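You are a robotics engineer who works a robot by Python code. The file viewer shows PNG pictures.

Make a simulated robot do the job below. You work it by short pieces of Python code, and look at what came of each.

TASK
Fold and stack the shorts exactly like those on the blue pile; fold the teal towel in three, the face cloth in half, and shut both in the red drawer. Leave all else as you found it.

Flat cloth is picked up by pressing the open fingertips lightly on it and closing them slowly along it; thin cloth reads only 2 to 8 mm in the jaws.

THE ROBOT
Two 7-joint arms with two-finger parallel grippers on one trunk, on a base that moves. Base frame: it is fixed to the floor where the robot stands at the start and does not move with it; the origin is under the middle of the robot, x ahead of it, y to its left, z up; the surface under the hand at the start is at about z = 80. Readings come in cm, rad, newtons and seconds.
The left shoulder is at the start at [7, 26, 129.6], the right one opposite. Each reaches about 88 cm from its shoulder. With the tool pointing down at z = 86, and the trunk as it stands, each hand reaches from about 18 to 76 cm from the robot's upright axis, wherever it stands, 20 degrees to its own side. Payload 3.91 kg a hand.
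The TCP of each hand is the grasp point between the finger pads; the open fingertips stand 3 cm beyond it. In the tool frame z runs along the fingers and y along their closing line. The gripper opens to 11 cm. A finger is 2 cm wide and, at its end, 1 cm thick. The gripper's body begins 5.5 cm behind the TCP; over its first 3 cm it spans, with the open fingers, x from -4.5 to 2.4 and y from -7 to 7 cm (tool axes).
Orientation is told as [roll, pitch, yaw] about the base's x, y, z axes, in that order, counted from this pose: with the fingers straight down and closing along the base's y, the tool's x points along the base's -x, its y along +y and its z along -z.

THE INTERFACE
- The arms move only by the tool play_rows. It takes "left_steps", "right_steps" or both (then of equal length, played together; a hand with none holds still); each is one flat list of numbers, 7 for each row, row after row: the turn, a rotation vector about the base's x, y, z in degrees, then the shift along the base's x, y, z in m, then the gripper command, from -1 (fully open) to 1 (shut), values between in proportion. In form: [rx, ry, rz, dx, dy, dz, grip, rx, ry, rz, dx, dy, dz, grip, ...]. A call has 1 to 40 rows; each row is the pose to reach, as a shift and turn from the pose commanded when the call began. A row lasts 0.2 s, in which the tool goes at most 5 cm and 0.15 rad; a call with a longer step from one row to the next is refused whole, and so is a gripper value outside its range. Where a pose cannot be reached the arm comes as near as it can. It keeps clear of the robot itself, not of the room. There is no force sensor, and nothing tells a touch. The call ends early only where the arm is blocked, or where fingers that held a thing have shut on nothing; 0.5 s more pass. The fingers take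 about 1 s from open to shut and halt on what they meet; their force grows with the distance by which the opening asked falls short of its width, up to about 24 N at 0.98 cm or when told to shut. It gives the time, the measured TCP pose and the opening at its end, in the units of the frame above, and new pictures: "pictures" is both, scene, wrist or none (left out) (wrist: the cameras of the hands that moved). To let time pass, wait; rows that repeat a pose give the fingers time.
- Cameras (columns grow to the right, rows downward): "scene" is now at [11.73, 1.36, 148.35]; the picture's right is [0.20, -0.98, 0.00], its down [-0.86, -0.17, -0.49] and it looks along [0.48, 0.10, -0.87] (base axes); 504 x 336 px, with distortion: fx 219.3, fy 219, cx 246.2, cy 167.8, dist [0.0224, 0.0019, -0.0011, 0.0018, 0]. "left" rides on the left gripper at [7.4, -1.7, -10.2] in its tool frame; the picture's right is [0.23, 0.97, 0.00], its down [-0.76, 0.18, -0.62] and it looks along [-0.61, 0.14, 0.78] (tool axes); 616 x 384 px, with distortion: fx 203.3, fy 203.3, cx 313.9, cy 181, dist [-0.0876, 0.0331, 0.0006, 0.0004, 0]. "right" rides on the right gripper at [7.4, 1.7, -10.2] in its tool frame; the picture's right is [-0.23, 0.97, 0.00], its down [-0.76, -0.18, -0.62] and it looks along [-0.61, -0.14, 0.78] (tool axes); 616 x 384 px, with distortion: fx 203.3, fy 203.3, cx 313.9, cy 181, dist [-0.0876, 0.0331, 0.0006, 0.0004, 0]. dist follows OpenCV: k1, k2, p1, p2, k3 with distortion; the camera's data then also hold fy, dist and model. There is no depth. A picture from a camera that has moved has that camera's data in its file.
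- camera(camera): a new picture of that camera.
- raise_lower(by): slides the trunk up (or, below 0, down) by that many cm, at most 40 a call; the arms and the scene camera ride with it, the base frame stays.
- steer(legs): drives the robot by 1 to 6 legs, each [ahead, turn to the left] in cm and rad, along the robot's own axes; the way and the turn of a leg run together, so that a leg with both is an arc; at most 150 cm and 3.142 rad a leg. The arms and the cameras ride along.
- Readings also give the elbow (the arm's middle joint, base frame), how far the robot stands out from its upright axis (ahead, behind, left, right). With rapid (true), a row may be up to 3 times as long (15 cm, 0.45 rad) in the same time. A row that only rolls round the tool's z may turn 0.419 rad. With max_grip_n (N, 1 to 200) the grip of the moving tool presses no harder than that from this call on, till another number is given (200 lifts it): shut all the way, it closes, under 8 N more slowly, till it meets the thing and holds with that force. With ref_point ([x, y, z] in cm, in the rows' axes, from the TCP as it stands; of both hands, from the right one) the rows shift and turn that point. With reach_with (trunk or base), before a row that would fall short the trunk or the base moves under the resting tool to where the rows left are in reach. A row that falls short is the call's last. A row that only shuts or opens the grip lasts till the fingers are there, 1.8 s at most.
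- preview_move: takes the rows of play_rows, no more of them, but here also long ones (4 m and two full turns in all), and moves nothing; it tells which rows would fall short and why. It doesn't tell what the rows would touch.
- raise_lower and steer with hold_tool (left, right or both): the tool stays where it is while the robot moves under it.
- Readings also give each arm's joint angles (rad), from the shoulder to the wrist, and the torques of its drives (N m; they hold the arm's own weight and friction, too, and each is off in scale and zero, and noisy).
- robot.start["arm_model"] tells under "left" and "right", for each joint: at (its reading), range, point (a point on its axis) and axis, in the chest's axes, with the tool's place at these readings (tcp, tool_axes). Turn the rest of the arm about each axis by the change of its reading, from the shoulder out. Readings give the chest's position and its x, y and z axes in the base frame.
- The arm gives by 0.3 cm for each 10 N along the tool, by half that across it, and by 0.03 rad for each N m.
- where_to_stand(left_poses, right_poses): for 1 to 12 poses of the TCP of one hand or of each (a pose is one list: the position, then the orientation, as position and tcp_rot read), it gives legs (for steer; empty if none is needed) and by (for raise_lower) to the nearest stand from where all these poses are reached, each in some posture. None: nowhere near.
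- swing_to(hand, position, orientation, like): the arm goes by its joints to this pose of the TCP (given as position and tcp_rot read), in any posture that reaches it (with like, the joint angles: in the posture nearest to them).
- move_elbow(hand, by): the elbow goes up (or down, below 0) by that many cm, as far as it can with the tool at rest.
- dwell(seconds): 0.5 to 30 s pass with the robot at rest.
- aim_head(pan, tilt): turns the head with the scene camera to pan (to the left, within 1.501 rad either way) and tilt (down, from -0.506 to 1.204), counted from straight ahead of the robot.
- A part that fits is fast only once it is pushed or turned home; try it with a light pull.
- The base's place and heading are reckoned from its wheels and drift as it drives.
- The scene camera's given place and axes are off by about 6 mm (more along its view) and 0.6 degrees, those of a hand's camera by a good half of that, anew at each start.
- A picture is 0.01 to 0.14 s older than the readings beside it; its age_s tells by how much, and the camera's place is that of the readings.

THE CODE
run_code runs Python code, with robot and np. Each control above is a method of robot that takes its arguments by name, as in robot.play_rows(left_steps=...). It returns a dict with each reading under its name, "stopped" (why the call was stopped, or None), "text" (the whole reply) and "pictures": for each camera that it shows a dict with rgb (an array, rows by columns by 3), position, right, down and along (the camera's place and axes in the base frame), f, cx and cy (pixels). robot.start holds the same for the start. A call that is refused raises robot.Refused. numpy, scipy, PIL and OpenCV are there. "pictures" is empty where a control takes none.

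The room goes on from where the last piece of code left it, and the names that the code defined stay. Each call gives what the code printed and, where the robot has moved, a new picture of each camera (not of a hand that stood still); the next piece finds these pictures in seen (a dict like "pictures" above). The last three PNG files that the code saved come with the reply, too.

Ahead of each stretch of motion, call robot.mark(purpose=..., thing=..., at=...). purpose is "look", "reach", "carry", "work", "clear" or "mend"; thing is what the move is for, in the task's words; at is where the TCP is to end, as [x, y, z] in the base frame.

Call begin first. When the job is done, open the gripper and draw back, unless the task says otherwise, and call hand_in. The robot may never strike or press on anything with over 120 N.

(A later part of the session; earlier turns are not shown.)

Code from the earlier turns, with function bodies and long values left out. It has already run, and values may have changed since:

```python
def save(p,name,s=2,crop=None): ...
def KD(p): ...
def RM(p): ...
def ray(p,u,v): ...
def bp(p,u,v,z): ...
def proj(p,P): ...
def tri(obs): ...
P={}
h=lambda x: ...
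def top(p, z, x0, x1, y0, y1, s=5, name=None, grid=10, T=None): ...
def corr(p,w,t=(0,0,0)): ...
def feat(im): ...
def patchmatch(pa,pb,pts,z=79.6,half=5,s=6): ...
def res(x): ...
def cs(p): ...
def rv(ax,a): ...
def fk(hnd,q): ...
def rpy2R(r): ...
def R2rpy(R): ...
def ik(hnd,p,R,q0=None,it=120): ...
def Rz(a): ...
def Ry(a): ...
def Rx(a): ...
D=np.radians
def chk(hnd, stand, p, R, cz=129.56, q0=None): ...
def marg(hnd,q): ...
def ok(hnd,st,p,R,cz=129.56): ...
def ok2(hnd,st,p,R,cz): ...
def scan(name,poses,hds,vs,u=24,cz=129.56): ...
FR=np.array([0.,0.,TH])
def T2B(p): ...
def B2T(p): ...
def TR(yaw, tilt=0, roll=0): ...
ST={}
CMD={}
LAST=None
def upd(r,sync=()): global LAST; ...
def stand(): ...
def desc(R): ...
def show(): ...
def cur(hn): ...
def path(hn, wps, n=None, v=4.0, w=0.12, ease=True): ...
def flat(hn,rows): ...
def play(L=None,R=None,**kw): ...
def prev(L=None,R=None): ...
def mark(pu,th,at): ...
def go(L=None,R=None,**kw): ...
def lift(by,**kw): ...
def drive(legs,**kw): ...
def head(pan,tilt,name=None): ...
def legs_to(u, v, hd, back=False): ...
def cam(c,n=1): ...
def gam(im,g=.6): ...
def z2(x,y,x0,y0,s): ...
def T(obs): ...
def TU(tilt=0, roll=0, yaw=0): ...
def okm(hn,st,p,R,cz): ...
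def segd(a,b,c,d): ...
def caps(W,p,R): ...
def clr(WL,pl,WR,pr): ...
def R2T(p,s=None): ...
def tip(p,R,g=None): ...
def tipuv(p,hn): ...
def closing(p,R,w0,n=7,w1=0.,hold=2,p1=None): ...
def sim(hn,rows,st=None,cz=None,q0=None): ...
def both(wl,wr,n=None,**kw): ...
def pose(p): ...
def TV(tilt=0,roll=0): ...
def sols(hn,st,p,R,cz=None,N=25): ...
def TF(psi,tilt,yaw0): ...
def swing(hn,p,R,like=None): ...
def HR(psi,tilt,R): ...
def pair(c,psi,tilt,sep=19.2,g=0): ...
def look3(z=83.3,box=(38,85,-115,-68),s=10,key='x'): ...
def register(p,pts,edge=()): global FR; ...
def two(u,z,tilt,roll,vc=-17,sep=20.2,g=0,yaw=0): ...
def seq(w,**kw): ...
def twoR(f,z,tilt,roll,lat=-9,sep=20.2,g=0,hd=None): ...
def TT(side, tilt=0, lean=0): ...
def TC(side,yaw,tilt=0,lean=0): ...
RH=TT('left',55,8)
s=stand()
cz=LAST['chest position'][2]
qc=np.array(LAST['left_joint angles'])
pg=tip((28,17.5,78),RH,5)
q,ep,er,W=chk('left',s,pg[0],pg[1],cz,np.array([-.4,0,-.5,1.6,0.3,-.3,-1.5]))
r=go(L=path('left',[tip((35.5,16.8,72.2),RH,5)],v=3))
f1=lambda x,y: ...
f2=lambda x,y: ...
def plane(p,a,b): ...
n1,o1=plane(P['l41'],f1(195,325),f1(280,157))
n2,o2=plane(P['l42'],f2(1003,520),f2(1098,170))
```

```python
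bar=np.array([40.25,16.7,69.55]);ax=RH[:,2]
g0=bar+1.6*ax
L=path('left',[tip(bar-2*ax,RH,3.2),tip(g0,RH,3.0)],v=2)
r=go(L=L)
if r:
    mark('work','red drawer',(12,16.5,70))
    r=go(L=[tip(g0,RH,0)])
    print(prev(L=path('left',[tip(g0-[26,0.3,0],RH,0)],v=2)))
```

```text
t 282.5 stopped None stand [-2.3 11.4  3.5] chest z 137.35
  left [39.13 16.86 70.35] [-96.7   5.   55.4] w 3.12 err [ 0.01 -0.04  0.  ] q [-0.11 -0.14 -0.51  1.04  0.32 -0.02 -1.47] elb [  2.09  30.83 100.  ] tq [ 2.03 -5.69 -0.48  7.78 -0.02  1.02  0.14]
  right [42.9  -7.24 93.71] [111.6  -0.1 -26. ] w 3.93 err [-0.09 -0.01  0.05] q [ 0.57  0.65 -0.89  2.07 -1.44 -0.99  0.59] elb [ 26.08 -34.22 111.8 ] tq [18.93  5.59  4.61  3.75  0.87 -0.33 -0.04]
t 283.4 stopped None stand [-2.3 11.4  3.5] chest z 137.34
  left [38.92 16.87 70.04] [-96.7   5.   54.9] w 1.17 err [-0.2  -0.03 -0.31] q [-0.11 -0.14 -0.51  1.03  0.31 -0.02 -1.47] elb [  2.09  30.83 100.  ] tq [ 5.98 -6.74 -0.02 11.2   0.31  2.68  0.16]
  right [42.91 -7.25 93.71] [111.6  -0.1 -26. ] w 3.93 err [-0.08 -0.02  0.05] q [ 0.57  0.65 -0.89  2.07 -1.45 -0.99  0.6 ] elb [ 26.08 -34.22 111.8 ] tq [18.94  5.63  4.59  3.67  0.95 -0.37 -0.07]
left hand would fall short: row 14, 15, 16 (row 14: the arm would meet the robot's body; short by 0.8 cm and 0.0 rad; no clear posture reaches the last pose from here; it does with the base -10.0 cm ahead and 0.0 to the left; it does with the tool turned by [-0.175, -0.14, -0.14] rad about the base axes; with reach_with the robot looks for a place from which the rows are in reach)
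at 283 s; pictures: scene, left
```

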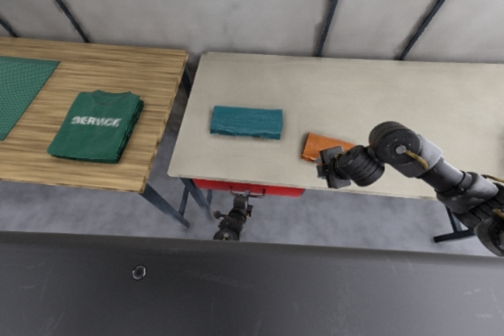

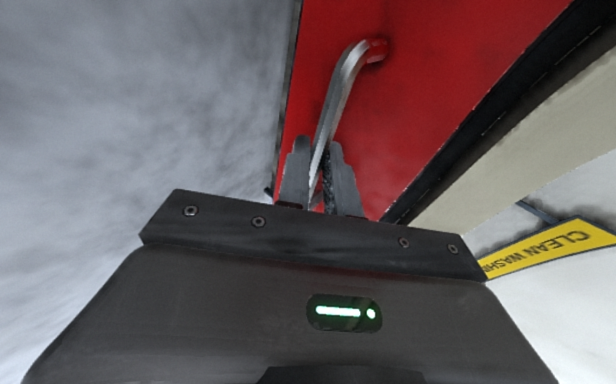

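```python
g1=g0+[-.25,0,-.45]
r=go(L=path('left',[tip(g1-[1,0,0],RH,0),tip(g1-[21,0.25,0],RH,0)],v=1.8))
P['s43']=cam('scene',3);save(P['s43'],'a.png',4,(140,130,360,250))
```

```text
t 287.9 stopped None stand [-2.3 11.4  3.5] chest z 137.34
  left [18.19 16.76 70.02] [-96.3   4.8  55.6] w 1.17 err [0.32 0.12 0.12] q [-0.21  0.11 -1.42  1.08  1.06 -0.14 -0.95] elb [ -4.52  38.24 100.1 ] tq [-7.34 -4.48 -2.55  5.39 -0.61  0.51  0.12]
  right [42.93 -7.23 93.69] [111.6  -0.1 -26. ] w 3.93 err [-0.06  0.    0.03] q [ 0.57  0.65 -0.89  2.07 -1.45 -0.99  0.6 ] elb [ 26.08 -34.22 111.8 ] tq [18.57  5.36  4.67  3.69  0.92 -0.32 -0.05]
at 288 s; pictures: scene, left, a.png
```

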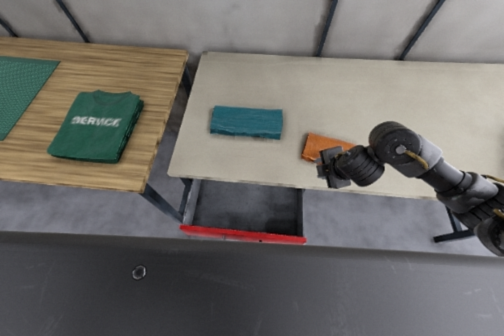

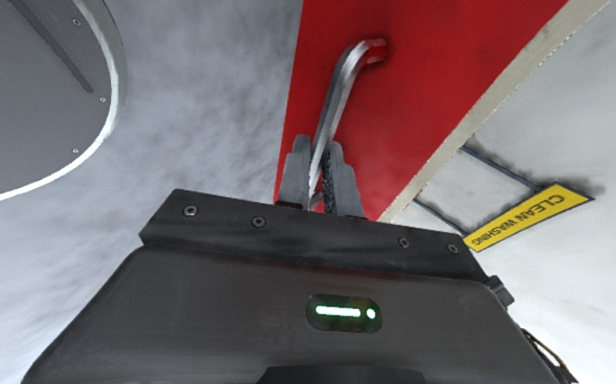

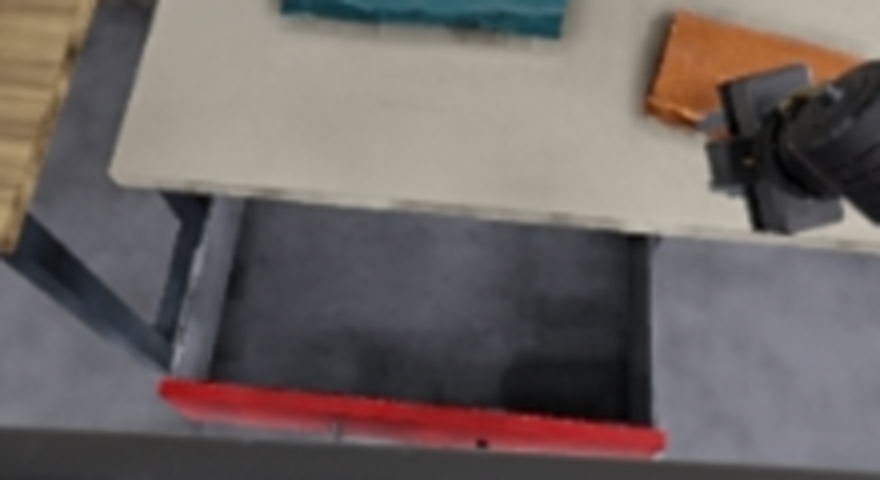

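```python
r=drive([[-8,0]],hold_tool='left')
upd(LAST,sync=('left','right'))
for k in range(2):
    p0,R_=cur('left')
    r=go(L=path('left',[(p0-[4.2,0.04,0],R_,0)],v=1.5))
    e=B2T(ST['left'][0])-B2T(CMD['left'][0])
    if r is None or e[0]>.7: break
P['s44']=cam('scene',3);save(P['s44'],'a.png',4,(140,110,360,250))
```

```text
t 290.1 stopped None stand [-10.3  10.6   3.5] chest z 137.33
  left [18.19 16.72 70.03] [-96.3   4.8  55.5] w 1.17 err [0.32 0.08 0.13] q [-0.09  0.12 -1.36  1.1   0.93 -0.23 -0.94] elb [-7.81 38.4  99.5 ] tq [-4.83 -3.78 -1.18  6.25 -0.09  0.5   0.09]
  right [35.   -7.76 93.7 ] [111.6  -0.1 -26. ] w 3.93 err [0. 0. 0.] q [ 0.57  0.65 -0.89  2.07 -1.45 -0.99  0.6 ] elb [ 18.18 -34.71 111.8 ] tq [19.6   5.57  4.66  3.68  0.93 -0.31 -0.08]
t 291.5 stopped None stand [-10.3  10.6   3.5] chest z 137.33
  left [14.28 16.69 70.03] [-96.3   4.7  55.7] w 1.17 err [0.29 0.   0.  ] q [-0.16  0.12 -1.37  1.11  0.99 -0.18 -0.96] elb [-10.38  38.25  99.8 ] tq [-5.45 -2.26 -1.21  6.03  0.09  0.71  0.21]
  right [35.04 -7.77 93.7 ] [111.6  -0.1 -26. ] w 3.93 err [ 0.03 -0.01  0.  ] q [ 0.57  0.65 -0.89  2.07 -1.45 -0.99  0.6 ] elb [ 18.18 -34.71 111.8 ] tq [18.61  5.46  4.57  3.77  0.82 -0.37 -0.02]
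t 292.8 stopped None stand [-10.3  10.6   3.5] chest z 137.33
  left [10.1  16.65 70.02] [-96.3   4.7  55.7] w 1.17 err [ 0.31  0.   -0.01] q [-0.21  0.12 -1.44  1.08  1.07 -0.15 -0.94] elb [-12.44  38.15 100.1 ] tq [-6.41 -2.18 -1.64  6.45  0.18  0.75  0.22]
  right [35.04 -7.75 93.69] [111.6  -0.1 -26. ] w 3.93 err [ 0.04  0.   -0.01] q [ 0.57  0.65 -0.89  2.07 -1.45 -0.99  0.6 ] elb [ 18.18 -34.71 111.8 ] tq [19.31  5.43  4.57  3.66  0.96 -0.38 -0.08]
at 293 s; pictures: scene, right, left, a.png
```

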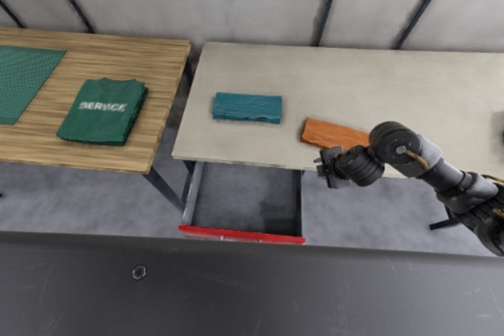

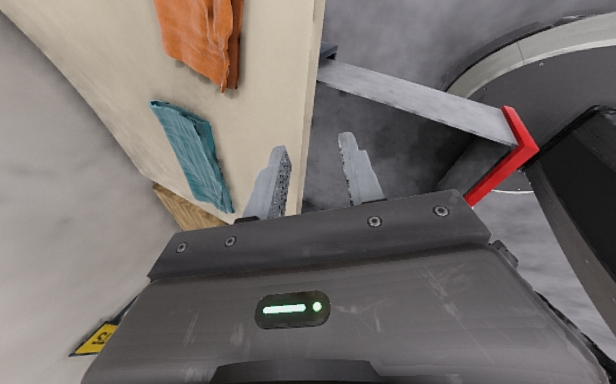

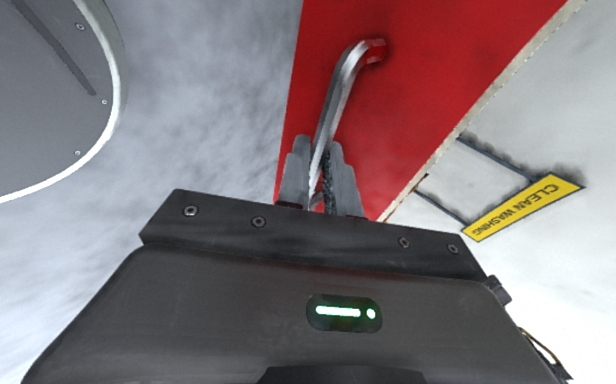

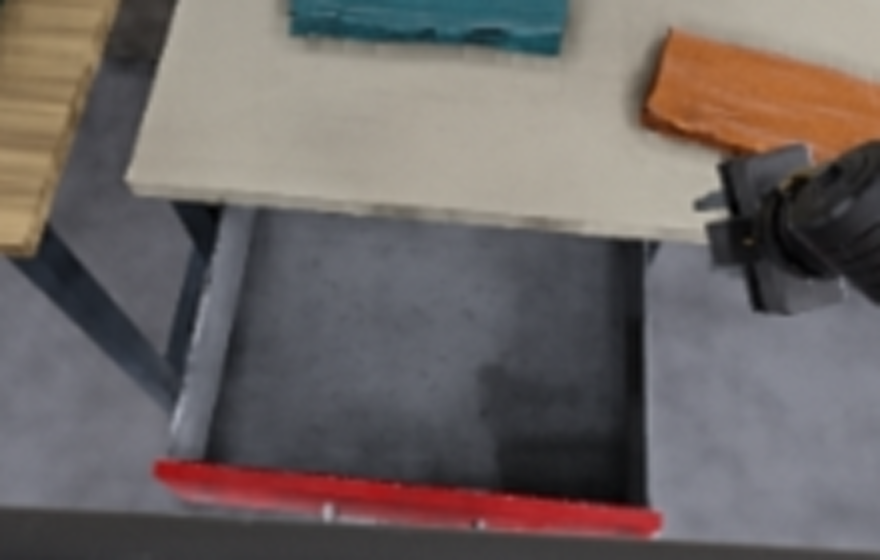

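```python
P['r44']=cam('right',4);P['s44']=cam('scene',5)
save(gam(P['r44']['rgb'][30:225,300:560],.7),'a.png',5);save(gam(P['s44']['rgb'][145:255,165:320],.7),'b.png',8)
```

```text
at 293 s; pictures: a.png, b.png
```

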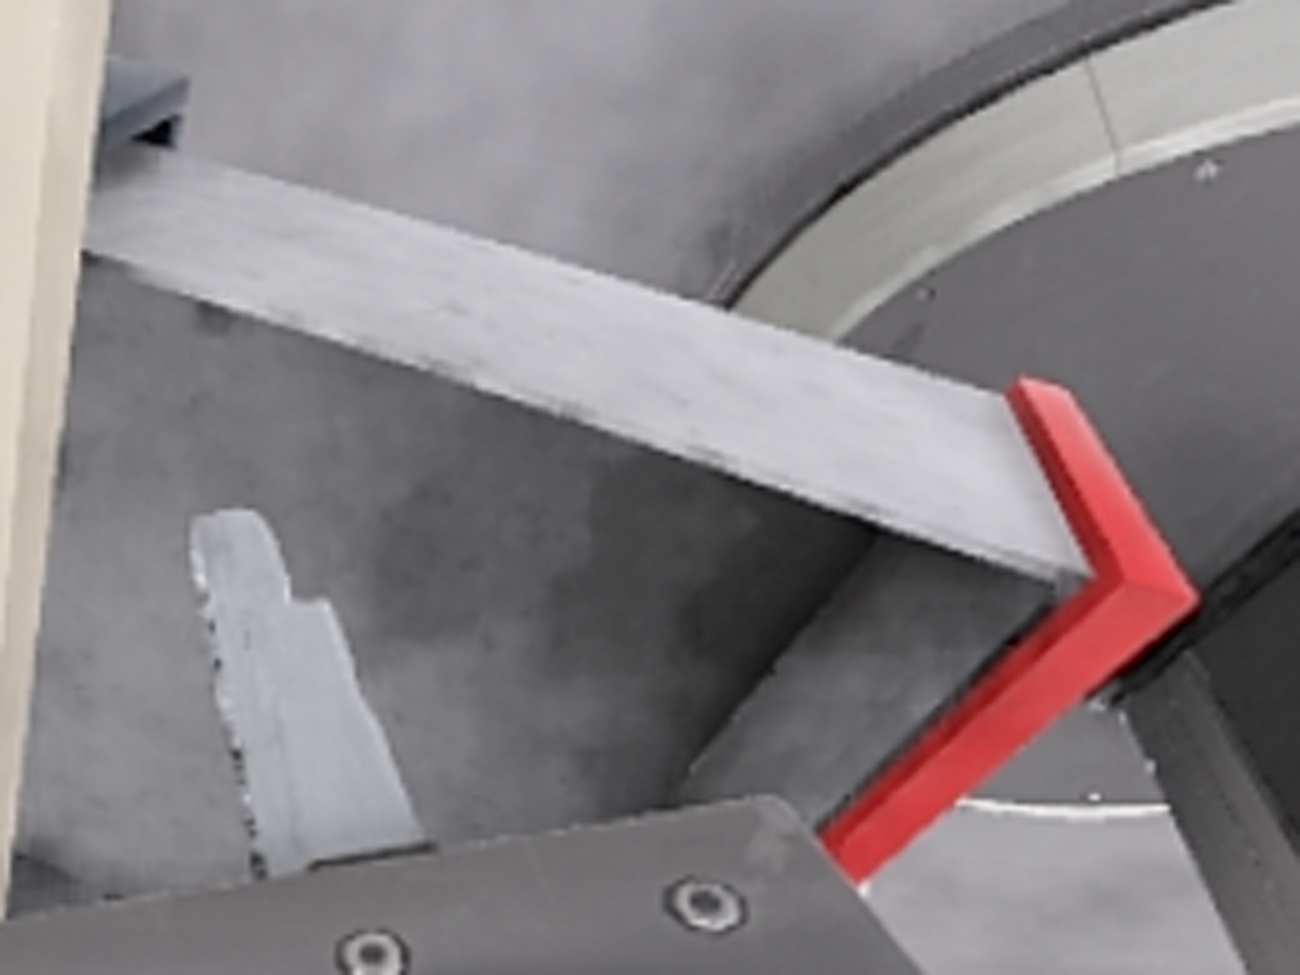

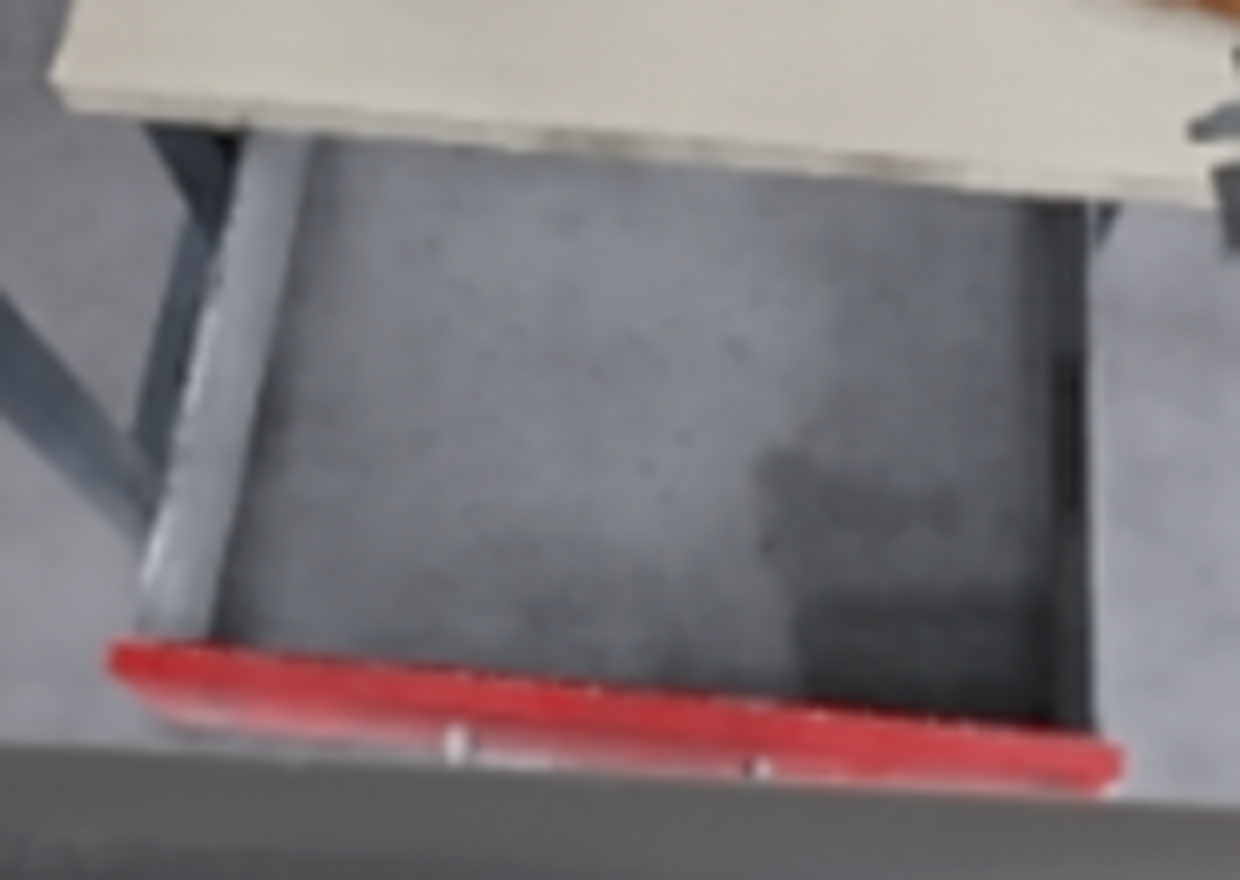

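```python
fr=lambda x,y:z2(x,y,300,30,5);fs=lambda x,y:z2(x,y,165,145,8)
print('front top right inner');X=T([(P['r44'],*fr(1130,583)),(P['s44'],*fs(1124,745))])
def onplane(p,uv,axis,val):
    o,d=ray(p,*uv);o=B2T(o);d=d@Rz(FR[2]);return o+d*(val-o[axis])/d[axis]
print('front top outer',onplane(P['r44'],fr(1198,598),2,X[2]))
print('front bottom',onplane(P['r44'],fr(1022,378),0,X[0]))
print('side top',onplane(P['r44'],fr(1092,577),0,X[0]),'side bottom',onplane(P['r44'],fr(1003,395),0,X[0]))
w=onplane(P['r44'],fr(1092,577),0,X[0]);wi=onplane(P['r44'],fr(1052,587),2,w[2]);print('inner top corner',wi)
print('floor at front wall',onplane(P['r44'],fr(780,660),0,wi[0]))
for z in (64.5,65.5): print(z,'floor left',onplane(P['s44'],fs(260,400),2,z),'floor right',onplane(P['s44'],fs(1052,450),2,z))
print('wall top left',onplane(P['s44'],fs(185,420),2,w[2]),'right',onplane(P['s44'],fs(1090,450),2,w[2]),'front left',onplane(P['s44'],fs(110,643),2,X[2]))
```

```text
front top right inner
[16.71 -6.36 75.63] [array([ 3.4, -0.9]), array([-0.6, -0.6])]
front top outer [15.66 -6.28 75.63]
front bottom [16.71 -6.09 63.29]
side top [16.71 -5.41 74.08] side bottom [16.71 -5.42 63.03]
inner top corner [17.2  -4.89 74.08]
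floor at front wall [17.2   5.38 64.05]
64.5 floor left [31.89 37.79 64.5 ] floor right [33.67 -5.45 64.5 ]
65.5 floor left [31.56 37.51 65.5 ] floor right [33.32 -5.26 65.5 ]
wall top left [27.29 38.49 74.08] right [30.49 -5.47 74.08] front left [16.02 38.91 75.63]
at 293 s; pictures: none, as the robot has not moved
```

```python
p0,R_=cur('left');t0=p0+3*R_[:,2];print(t0)
mark('clear','red drawer',(36,31,94))
play([(p0+[.25,0,0],R_,3.0)])
okk=False
for ln in (8,0,15):
    L=path('left',[tip(t0-2.8*R_[:,2]+[.25,0,0],R_,3),tip((10.5,21,77),TT('left',45,ln),4),tip((17,27,86),TT('left',30,ln),5),tip((36,31,92),TT('left',18,4),5.6)],v=3)
    t=prev(L);print(ln,t[:250])
    if 'short' not in t: okk=True;break
if okk: r=go(L)
```

```text
[12.23 16.23 68.34]
8 left hand would fall short: row 1, 2, 3, 12, 13, 14, 15, 16, 17, 18, 19 (row 1: the arm would meet the robot's body; short by 0.8 cm and 0.0 rad; another posture of the arm reaches the last pose; with reach_with the robot looks for a place from which
0 left hand would fall short: row 1, 2, 3, 4, 5, 12, 13, 14, 15, 16, 17, 18, 19 (row 1: the arm would meet the robot's body; short by 0.8 cm and 0.0 rad; another posture of the arm reaches the last pose; with reach_with the robot looks for a place from
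15 left hand would fall short: row 1, 2 (row 1: the arm would meet the robot's body; short by 0.8 cm and 0.0 rad; another posture of the arm reaches the last pose; with reach_with the robot looks for a place from which the rows are in reach)
at 293 s; pictures: scene, left
```

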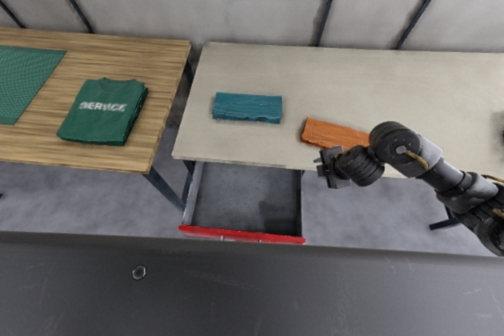

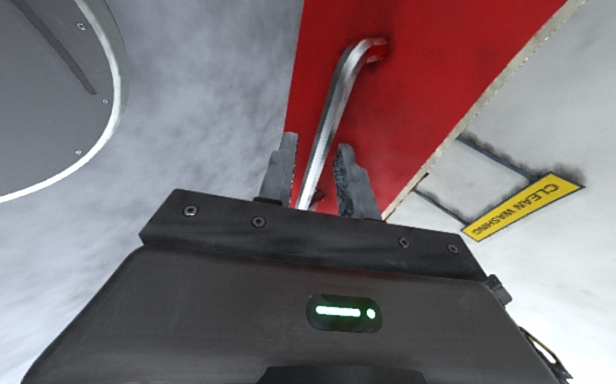

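```python
okk=False
for ln,dv in ((18,1.5),(25,2.5),(30,3)):
    L=path('left',[tip(t0-2.8*R_[:,2]+[.25,dv,0],TT('left',52,ln),3),tip((10.5,23,77),TT('left',45,ln),4),tip((17,28,86),TT('left',30,15),5),tip((36,31,92),TT('left',20,10),5.6)],v=3)
    t=prev(L);print(ln,t[:250])
    if 'short' not in t: okk=True;break
if okk: r=go(L)
```

```text
18 every row is in reach
t 297.8 stopped None stand [-10.3  10.6   3.5] chest z 137.32
  left [34.98 31.54 94.84] [-93.6   9.4  20.1] w 5.67 err [-0.01  0.02  0.06] q [ 1.17  0.67 -1.69  2.   -1.   -0.68  1.03] elb [ 22.84  59.74 124.7 ] tq [13.26  3.39  8.85  3.82  0.56 -0.07  0.04]
  right [35.01 -7.75 93.71] [111.6  -0.1 -26. ] w 3.93 err [0.01 0.   0.01] q [ 0.57  0.65 -0.89  2.07 -1.45 -0.99  0.6 ] elb [ 18.18 -34.71 111.8 ] tq [18.82  5.51  4.67  3.64  0.87 -0.3  -0.05]
at 298 s; pictures: scene, left
```

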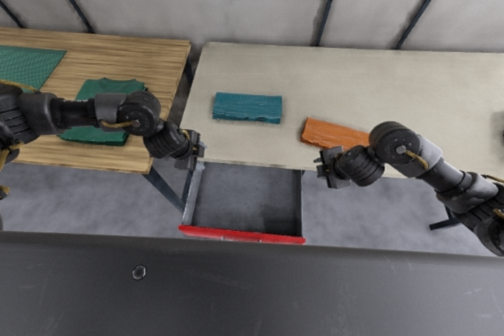

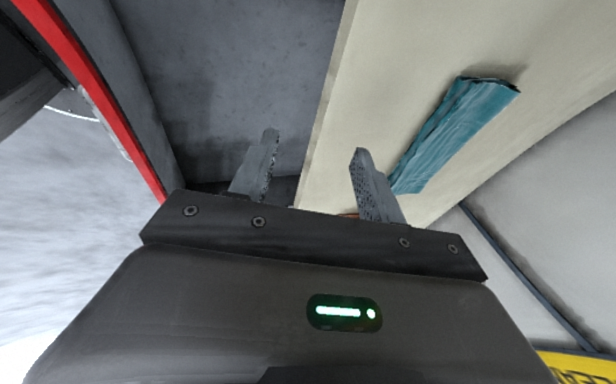

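```python
mark('reach','teal towel',(64.5,7,84))
r=drive([[12,0]]);lift(-5)
upd(LAST,sync=('left','right'))
RL=TT('left',0,2);RR=TT('right',0,0)
L,R=both([tip((64.5,33,86),TT('left',5,3),5.6)],[tip((64.5,6.8,86),TT('right',5,0),5.6)])
print(prev(L+path('left',[tip((64.5,33,80.3),RL,5.6)],n=1),R+path('right',[tip((64.5,6.8,80.3),RR,5.6)],n=1)))
r=go(L,R)
if r: look3(z=81,box=(55,85,-2,42),s=10,key='45')
```

```text
t 299.4 stopped None stand [ 1.7 11.3  3.6] chest z 137.32
  left [47.16 32.3  94.72] [-93.6   9.5  20.1] w 5.67 err [0. 0. 0.] q [ 1.17  0.67 -1.69  2.   -1.   -0.68  1.02] elb [ 34.82  60.53 124.6 ] tq [13.72  3.24  8.54  3.79  0.42  0.09  0.13]
  right [47.16 -6.98 93.62] [111.6  -0.1 -25.9] w 3.93 err [0. 0. 0.] q [ 0.57  0.65 -0.89  2.07 -1.45 -0.99  0.6 ] elb [ 30.26 -33.9  111.8 ] tq [19.65  5.67  4.59  3.61  0.69 -0.22  0.  ]
t 300.7 stopped None stand [ 1.7 11.3  3.6] chest z 132.34
  left [47.   32.31 89.87] [-93.6   9.4  20.2] w 5.67 err [0. 0. 0.] q [ 1.17  0.67 -1.69  2.   -1.   -0.68  1.02] elb [ 34.82  60.53 119.7 ] tq [13.67  2.53  8.69  3.46  0.53 -0.09  0.08]
  right [46.99 -6.98 88.71] [111.6  -0.1 -26.1] w 3.93 err [0. 0. 0.] q [ 0.57  0.65 -0.89  2.07 -1.44 -0.99  0.59] elb [ 30.26 -33.9  106.8 ] tq [18.75  4.91  4.76  3.54  0.97 -0.45 -0.08]
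every row is in reach
t 302.9 stopped None stand [ 1.7 11.3  3.6] chest z 132.26
  left [64.25 33.18 88.94] [-90.1   3.2   5. ] w 5.67 err [ 0.01  0.02 -0.04] q [ 1.33  0.24 -1.73  0.93 -1.16 -0.07  0.63] elb [ 42.91  46.15 122.8 ] tq [20.61  0.49  7.31  0.67  0.16  0.25  0.12]
  right [64.24  6.78 88.97] [90.  -0.  -5.1] w 5.62 err [ 0.   -0.02 -0.02] q [ 1.28  0.02 -1.6   0.8  -1.28 -0.25  0.81] elb [ 46.34  -9.62 121.3 ] tq [35.09 -1.91  4.44  0.88  0.01  0.02 -0.03]
at 303 s; pictures: scene, right, left, a.png
```

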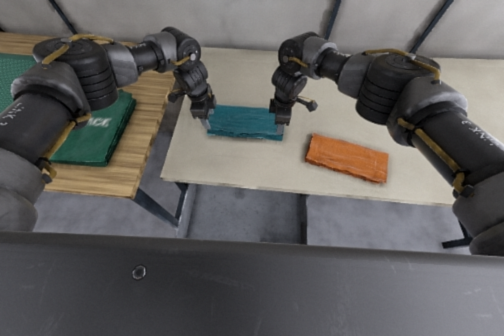

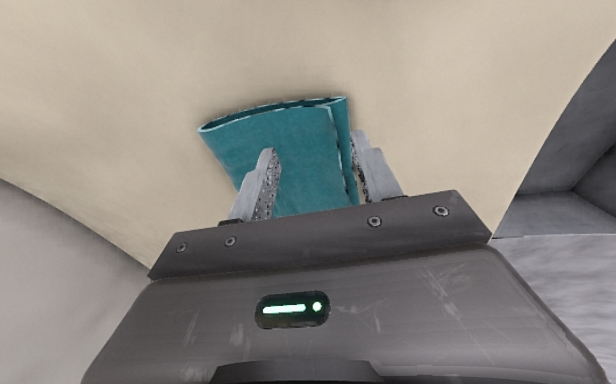

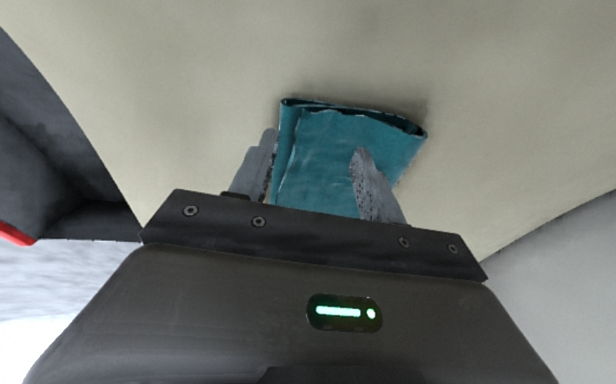

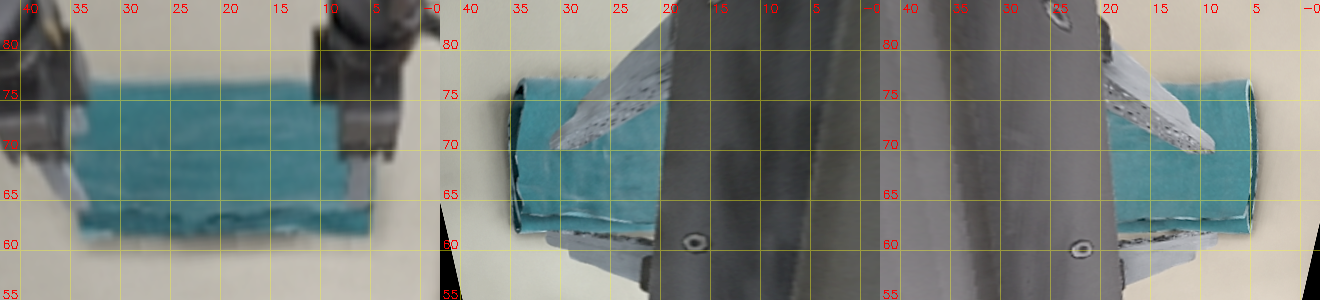

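```python
RL=TT('left',3,2);RR=TT('right',3,0)
pl,pr=np.array((64.1,31.9,80.15)),np.array((64.1,7.4,80.15))
L,R=both([tip(pl+[0,0,3],RL,5.6),tip(pl,RL,5.6)],[tip(pr+[0,0,3],RR,5.6),tip(pr,RR,5.6)],v=1.8)
r=go(L,R)
if r:
    mark('work','teal towel',(64,7.4,83))
    r=go(closing(pl,RL,5.6,n=7,hold=1,p1=pl-[0,0,.1]),closing(pr,RR,5.6,n=7,hold=1,p1=pr-[0,0,.1]))
```

```text
t 304.3 stopped None stand [ 1.7 11.3  3.6] chest z 132.3
  left [63.96 31.99 83.65] [-89.9   2.    3.8] w 5.67 err [ 0.01 -0.01  0.51] q [ 1.24  0.11 -1.79  0.67 -1.09 -0.01  0.54] elb [ 42.7   41.29 119.5 ] tq [14.09  0.18  4.47  1.13  0.04  0.74  0.12]
  right [63.92  7.4  83.58] [90.  -0.2 -3.6] w 5.62 err [-0.02 -0.    0.43] q [ 1.2  -0.12 -1.68  0.45 -1.16 -0.14  0.63] elb [ 44.35  -4.38 118.5 ] tq [27.91 -2.32  2.41  0.56  0.19  0.3  -0.03]
t 308.0 stopped None stand [ 1.7 11.3  3.6] chest z 132.26
  left [64.03 31.84 83.81] [-90.    2.    3.7] w 1.3 err [ 0.08 -0.17  0.77] q [ 1.25  0.11 -1.79  0.66 -1.09 -0.01  0.53] elb [ 42.79  41.   119.5 ] tq [12.18  2.41  2.85  0.37 -0.73  0.13  0.21]
  right [64.11  7.42 83.88] [89.9 -0.1 -3.5] w 0.91 err [0.17 0.02 0.83] q [ 1.21 -0.13 -1.68  0.42 -1.17 -0.13  0.62] elb [ 44.23  -4.   118.7 ] tq [20.07 -2.64  1.24  0.39 -0.93  0.58 -0.01]
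at 308 s; pictures: scene, right, left
```

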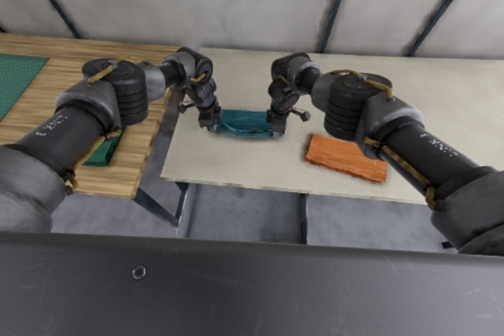

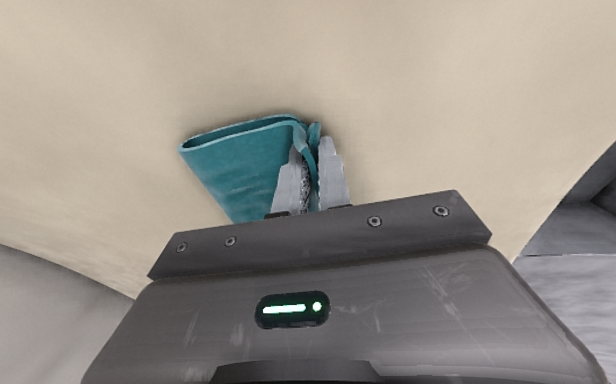

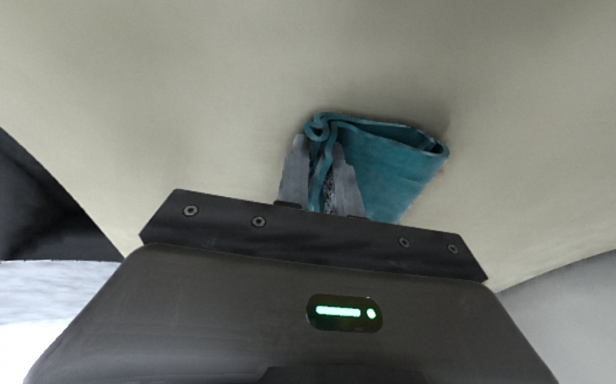

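```python
def hp(u,z,t,vc,sep=24.4,g=0,ll=2,lr=0,yaw=0):
    d=Rz(D(yaw))@[0,sep/2,0];c=np.array([u,vc,z])
    return tip(c+d,TC('left',yaw,t,ll),g),tip(c-d,TC('right',yaw,t,lr),g)
w1=[hp(63,85,8,19.6),hp(56,92.5,18,19.2),hp(44,93.5,22,18),hp(37,90,22,17.3),hp(37,80,24,17.2)]
w2=[hp(39,75.5,30,17.2),hp(35,70.5,20,17.2),hp(29.5,66.8,8,17.2)]
L,R=seq(w1+w2,v=3);print(len(L),prev(L,R))
```

```text
26 every row is in reach
at 308 s; pictures: scene
```

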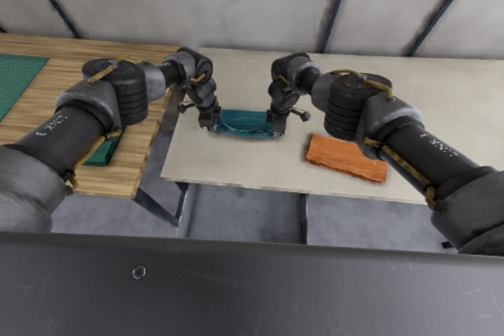

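```python
mark('carry','teal towel',(29,5,70))
L,R=seq(w1,v=2.5);r=go(L,R)
if r:
    P['l46']=cam('left',2);P['r46']=cam('right',2)
    save(gam(np.hstack([P['l46']['rgb'][:230,170:470],P['r46']['rgb'][:230,160:460]]),.7),'b.png',2.3)
```

```text
t 313.0 stopped None stand [ 1.7 11.3  3.6] chest z 132.35
  left [35.74 29.46 82.62] [-90.8   1.9  23.9] w 1.04 err [-0.04 -0.05 -0.12] q [ 1.19  0.32 -2.22  2.1  -1.05 -1.11  1.66] elb [ 39.77  49.28 116.8 ] tq [12.59  1.64  6.21  5.12 -0.25 -0.37  0.12]
  right [35.79  4.99 82.7 ] [ 89.9  -0.  -23.7] w 0.81 err [ 0.01 -0.01 -0.04] q [ 1.29 -0.19 -2.43  2.   -1.29 -0.87  2.43] elb [ 44.27  -2.73 119.8 ] tq [23.11 -2.    3.35  2.55 -0.89 -0.46  0.02]
at 314 s; pictures: scene, right, left, b.png
```

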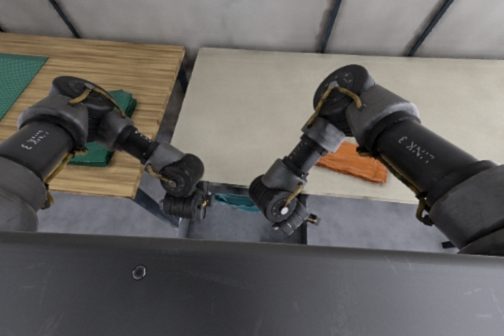

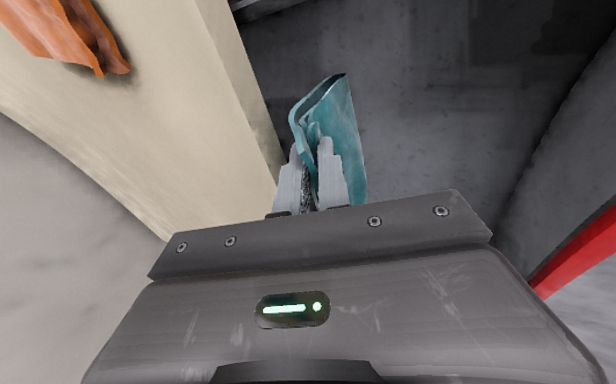

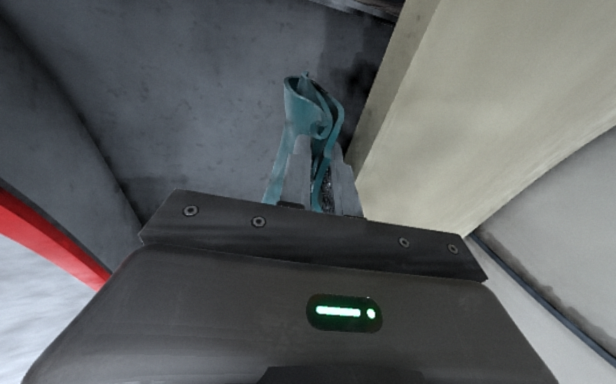

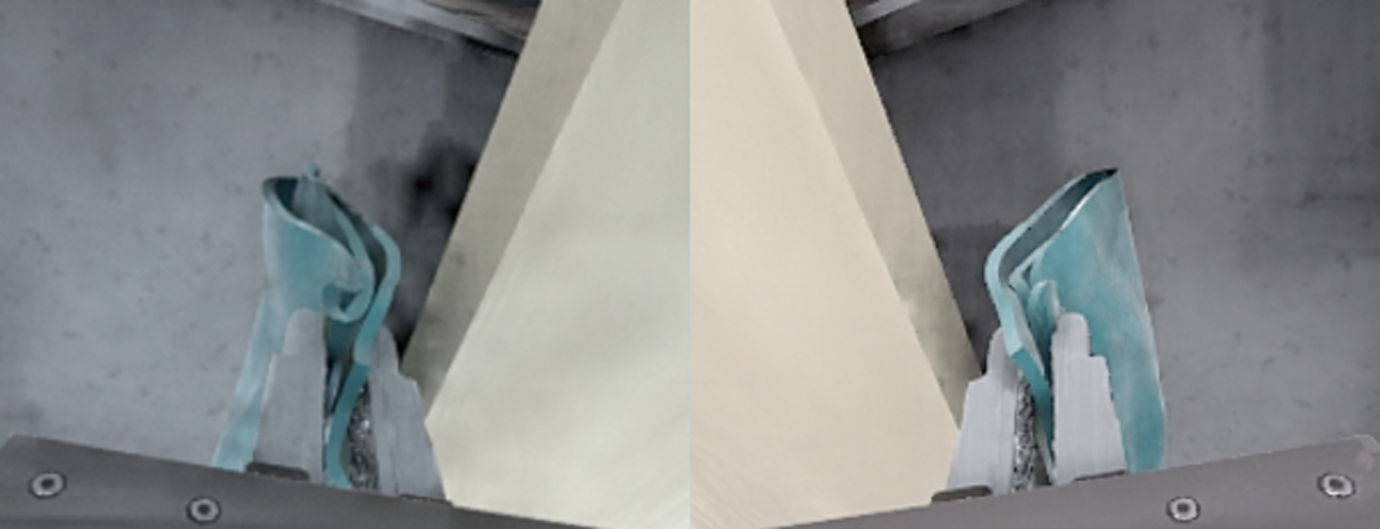

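```python
w2=[hp(39.3,76,29,17.2),hp(39,73.5,29,17.2),hp(34.5,70,20,17.2),hp(29.3,66.8,9,17.2)]
L,R=seq(w2,v=2);r=go(L,R)
if r:
    look3(z=65.3,box=(15,48,-6,40),s=10,key='47')
    save(gam(np.hstack([P['l47']['rgb'][:230,170:470],P['r47']['rgb'][:230,160:460]]),.7),'b.png',2.3)
```

```text
t 317.2 stopped None stand [ 1.7 11.3  3.6] chest z 132.29
  left [28.85 29.42 69.71] [-90.1   1.8   8.8] w 1.01 err [ 0.02 -0.09 -0.05] q [ 0.84  0.43 -2.09  1.76 -0.65 -0.92  1.01] elb [ 31.58  52.56 107.3 ] tq [ 9.35  2.15  5.57  5.4  -0.08  0.16  0.21]
  right [28.79  4.98 69.74] [89.8 -0.  -9.1] w 0.81 err [-0.04 -0.02 -0.02] q [ 0.87  0.1  -2.17  1.64 -0.94 -0.9   1.58] elb [ 38.13 -13.56 106.5 ] tq [17.81 -3.28  3.65  3.4  -0.18 -0.01  0.01]
at 317 s; pictures: scene, right, left, a.png, b.png
```

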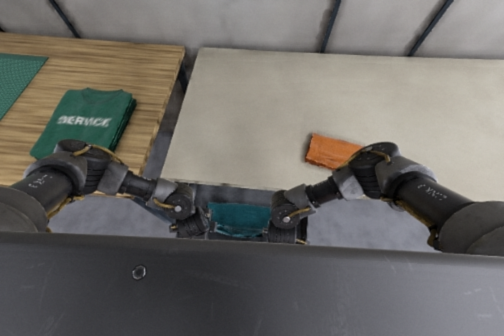

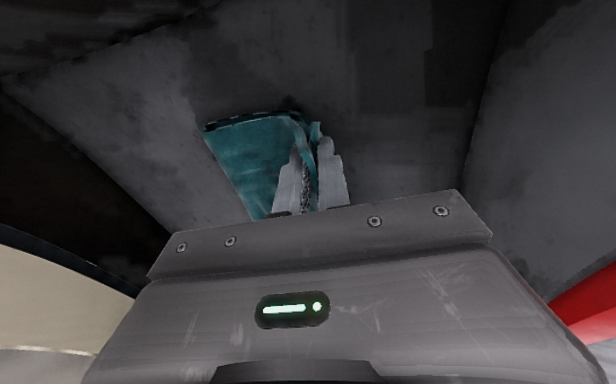

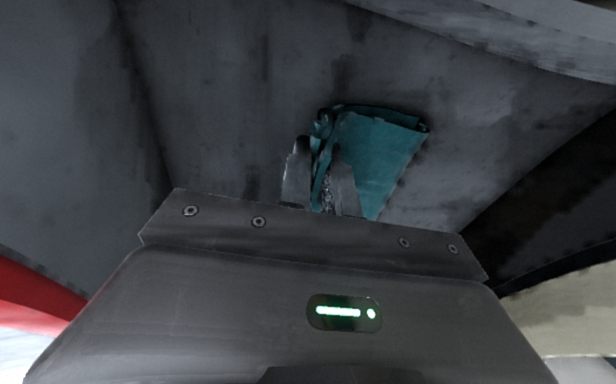

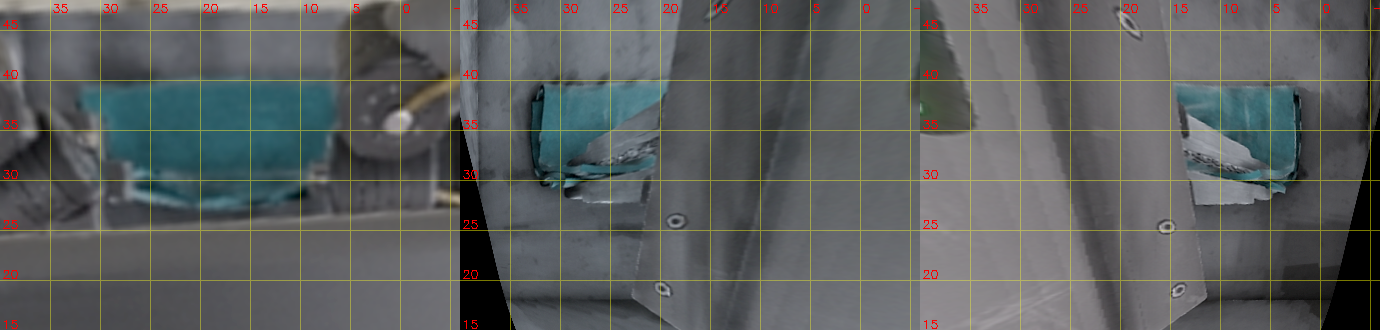

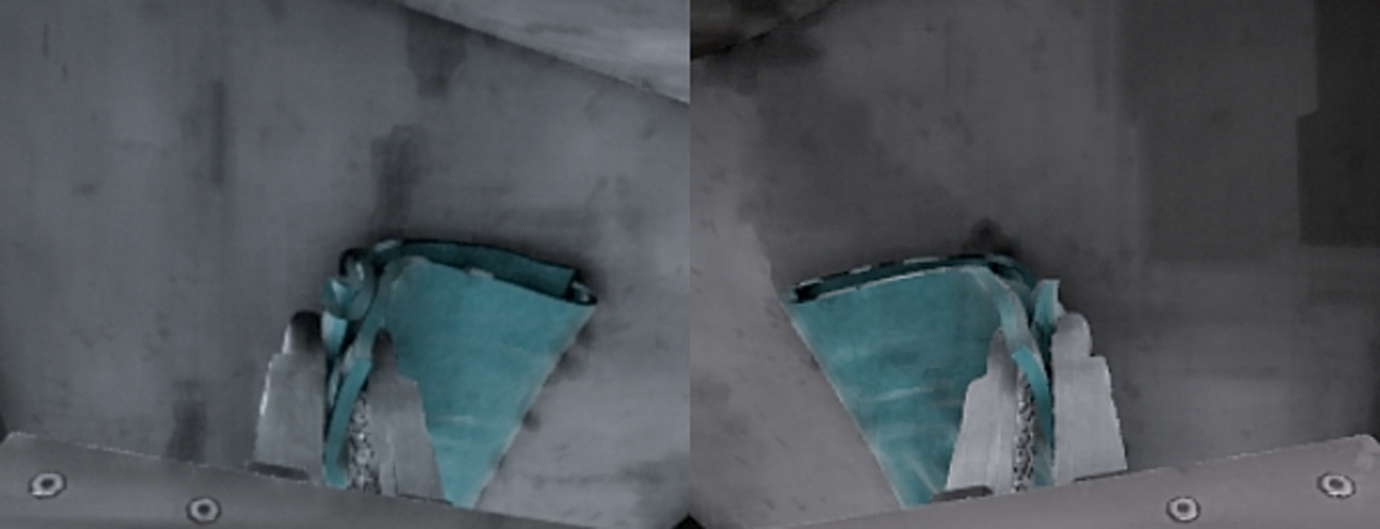

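```python
mark('clear','teal towel',(30,5,86))
a=[hp(28.6,66.5,8,17.2,g=2.4),hp(27.7,66.4,7,17.2,g=4.2),hp(26.8,66.4,6,17.2,g=6)]
r=go([x[0] for x in a],[x[1] for x in a])
P['l48']=cam('left',2);P['r48']=cam('right',2)
save(gam(np.hstack([P['l48']['rgb'][:230,170:470],P['r48']['rgb'][:230,160:460]]),.6),'b.png',2.3)
```

```text
t 318.3 stopped None stand [ 1.7 11.3  3.6] chest z 132.29
  left [26.5  29.54 69.29] [-90.    2.1   6. ] w 6.01 err [ 0.02  0.03 -0.09] q [ 0.81  0.43 -2.09  1.77 -0.67 -0.9   1.02] elb [ 30.77  52.84 106.7 ] tq [9.13 2.26 5.23 5.4  0.   0.25 0.18]
  right [26.49  5.01 69.41] [89.9 -0.1 -6.1] w 5.98 err [0.   0.01 0.03] q [ 0.84  0.1  -2.16  1.65 -0.95 -0.88  1.59] elb [ 37.34 -13.7  105.7 ] tq [16.8  -3.23  3.36  3.59  0.01 -0.21  0.02]
at 318 s; pictures: scene, right, left, b.png
```

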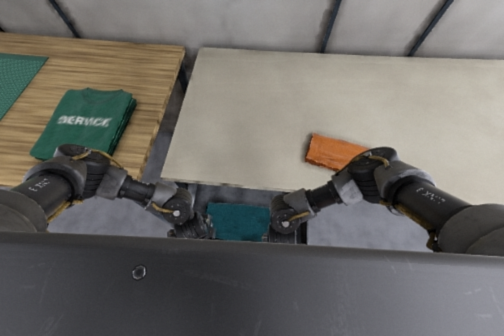

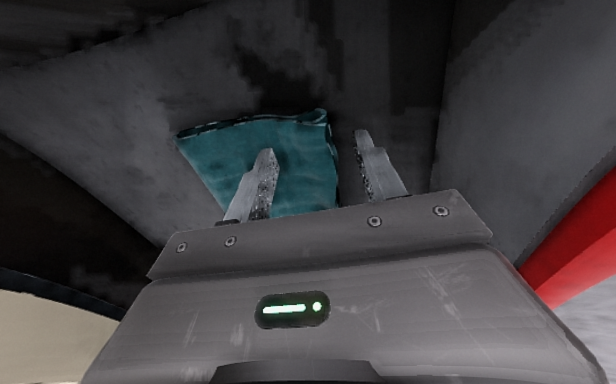

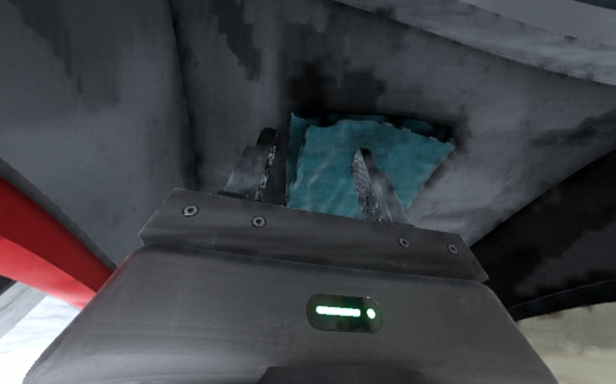

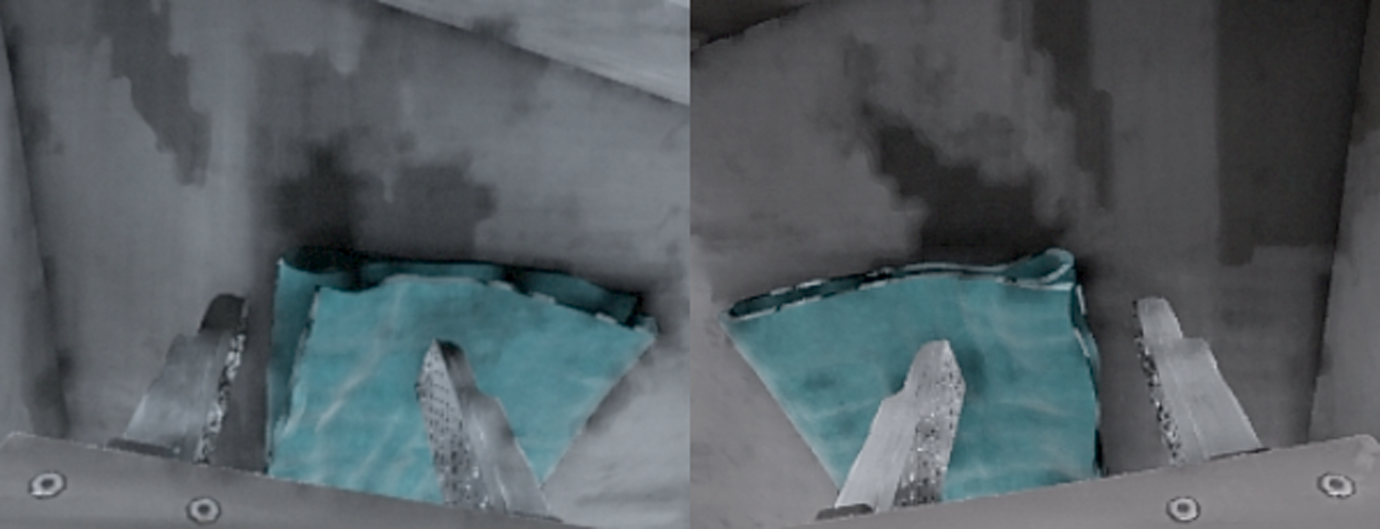

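```python
L,R=seq([hp(28,72,7,17.2,g=5),hp(32,82,12,17,g=4.4),hp(43,89,12,15,g=4.4,ll=4,lr=2)],v=3);r=go(L,R)
if r:
    P['s49']=cam('scene',4);save(gam(P['s49']['rgb'][150:250,165:325],.7),'b.png',7)
    top(P['s49'],65.5,15,48,-8,42,14,'c.png',T=T2B,grid=5)
    mark('reach','face cloth',(50,-28,84))
    r=drive([[0,D(-28)]]);upd(LAST,sync=('left','right'))
    P['s50']=cam('scene',3);top(P['s50'],80.5,40,85,-42,3,12,'a.png',T=T2B,grid=5)
```

```text
t 321.3 stopped None stand [ 1.7 11.3  3.6] chest z 132.39
  left [42.4  27.41 91.86] [-90.7   4.   12.1] w 4.42 err [ 0.03  0.   -0.07] q [ 1.4   0.38 -1.94  2.09 -1.2  -0.56  1.6 ] elb [ 41.89  51.28 125.2 ] tq [14.28  1.52  8.39  2.99  0.1  -0.04  0.13]
  right [42.43  2.7  91.98] [ 90.4   1.7 -11.7] w 4.39 err [0.06 0.01 0.05] q [ 1.51  0.19 -2.11  2.1  -1.16 -0.52  1.93] elb [ 48.02 -16.22 128.6 ] tq [26.76 -0.42  4.75  1.66 -0.31 -0.35  0.  ]
t 323.3 stopped None stand [  1.9  11.4 -24.7] chest z 132.39
  left [45.19  6.56 91.82] [-118.6    3.9   12. ] w 4.42 err [0. 0. 0.] q [ 1.4   0.38 -1.94  2.09 -1.21 -0.56  1.6 ] elb [ 55.88  27.71 125.19] tq [14.94  1.69  8.21  2.79  0.1  -0.04  0.07]
  right [ 33.61 -15.26  91.9 ] [ 62.5   1.7 -11.7] w 4.39 err [0. 0. 0.] q [ 1.51  0.19 -2.11  2.1  -1.16 -0.52  1.93] elb [ 29.67 -34.7  128.5 ] tq [26.77 -0.53  4.72  1.23 -0.35 -0.14  0.02]
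at 323 s; pictures: scene, right, left, b.png, c.png, a.png
```

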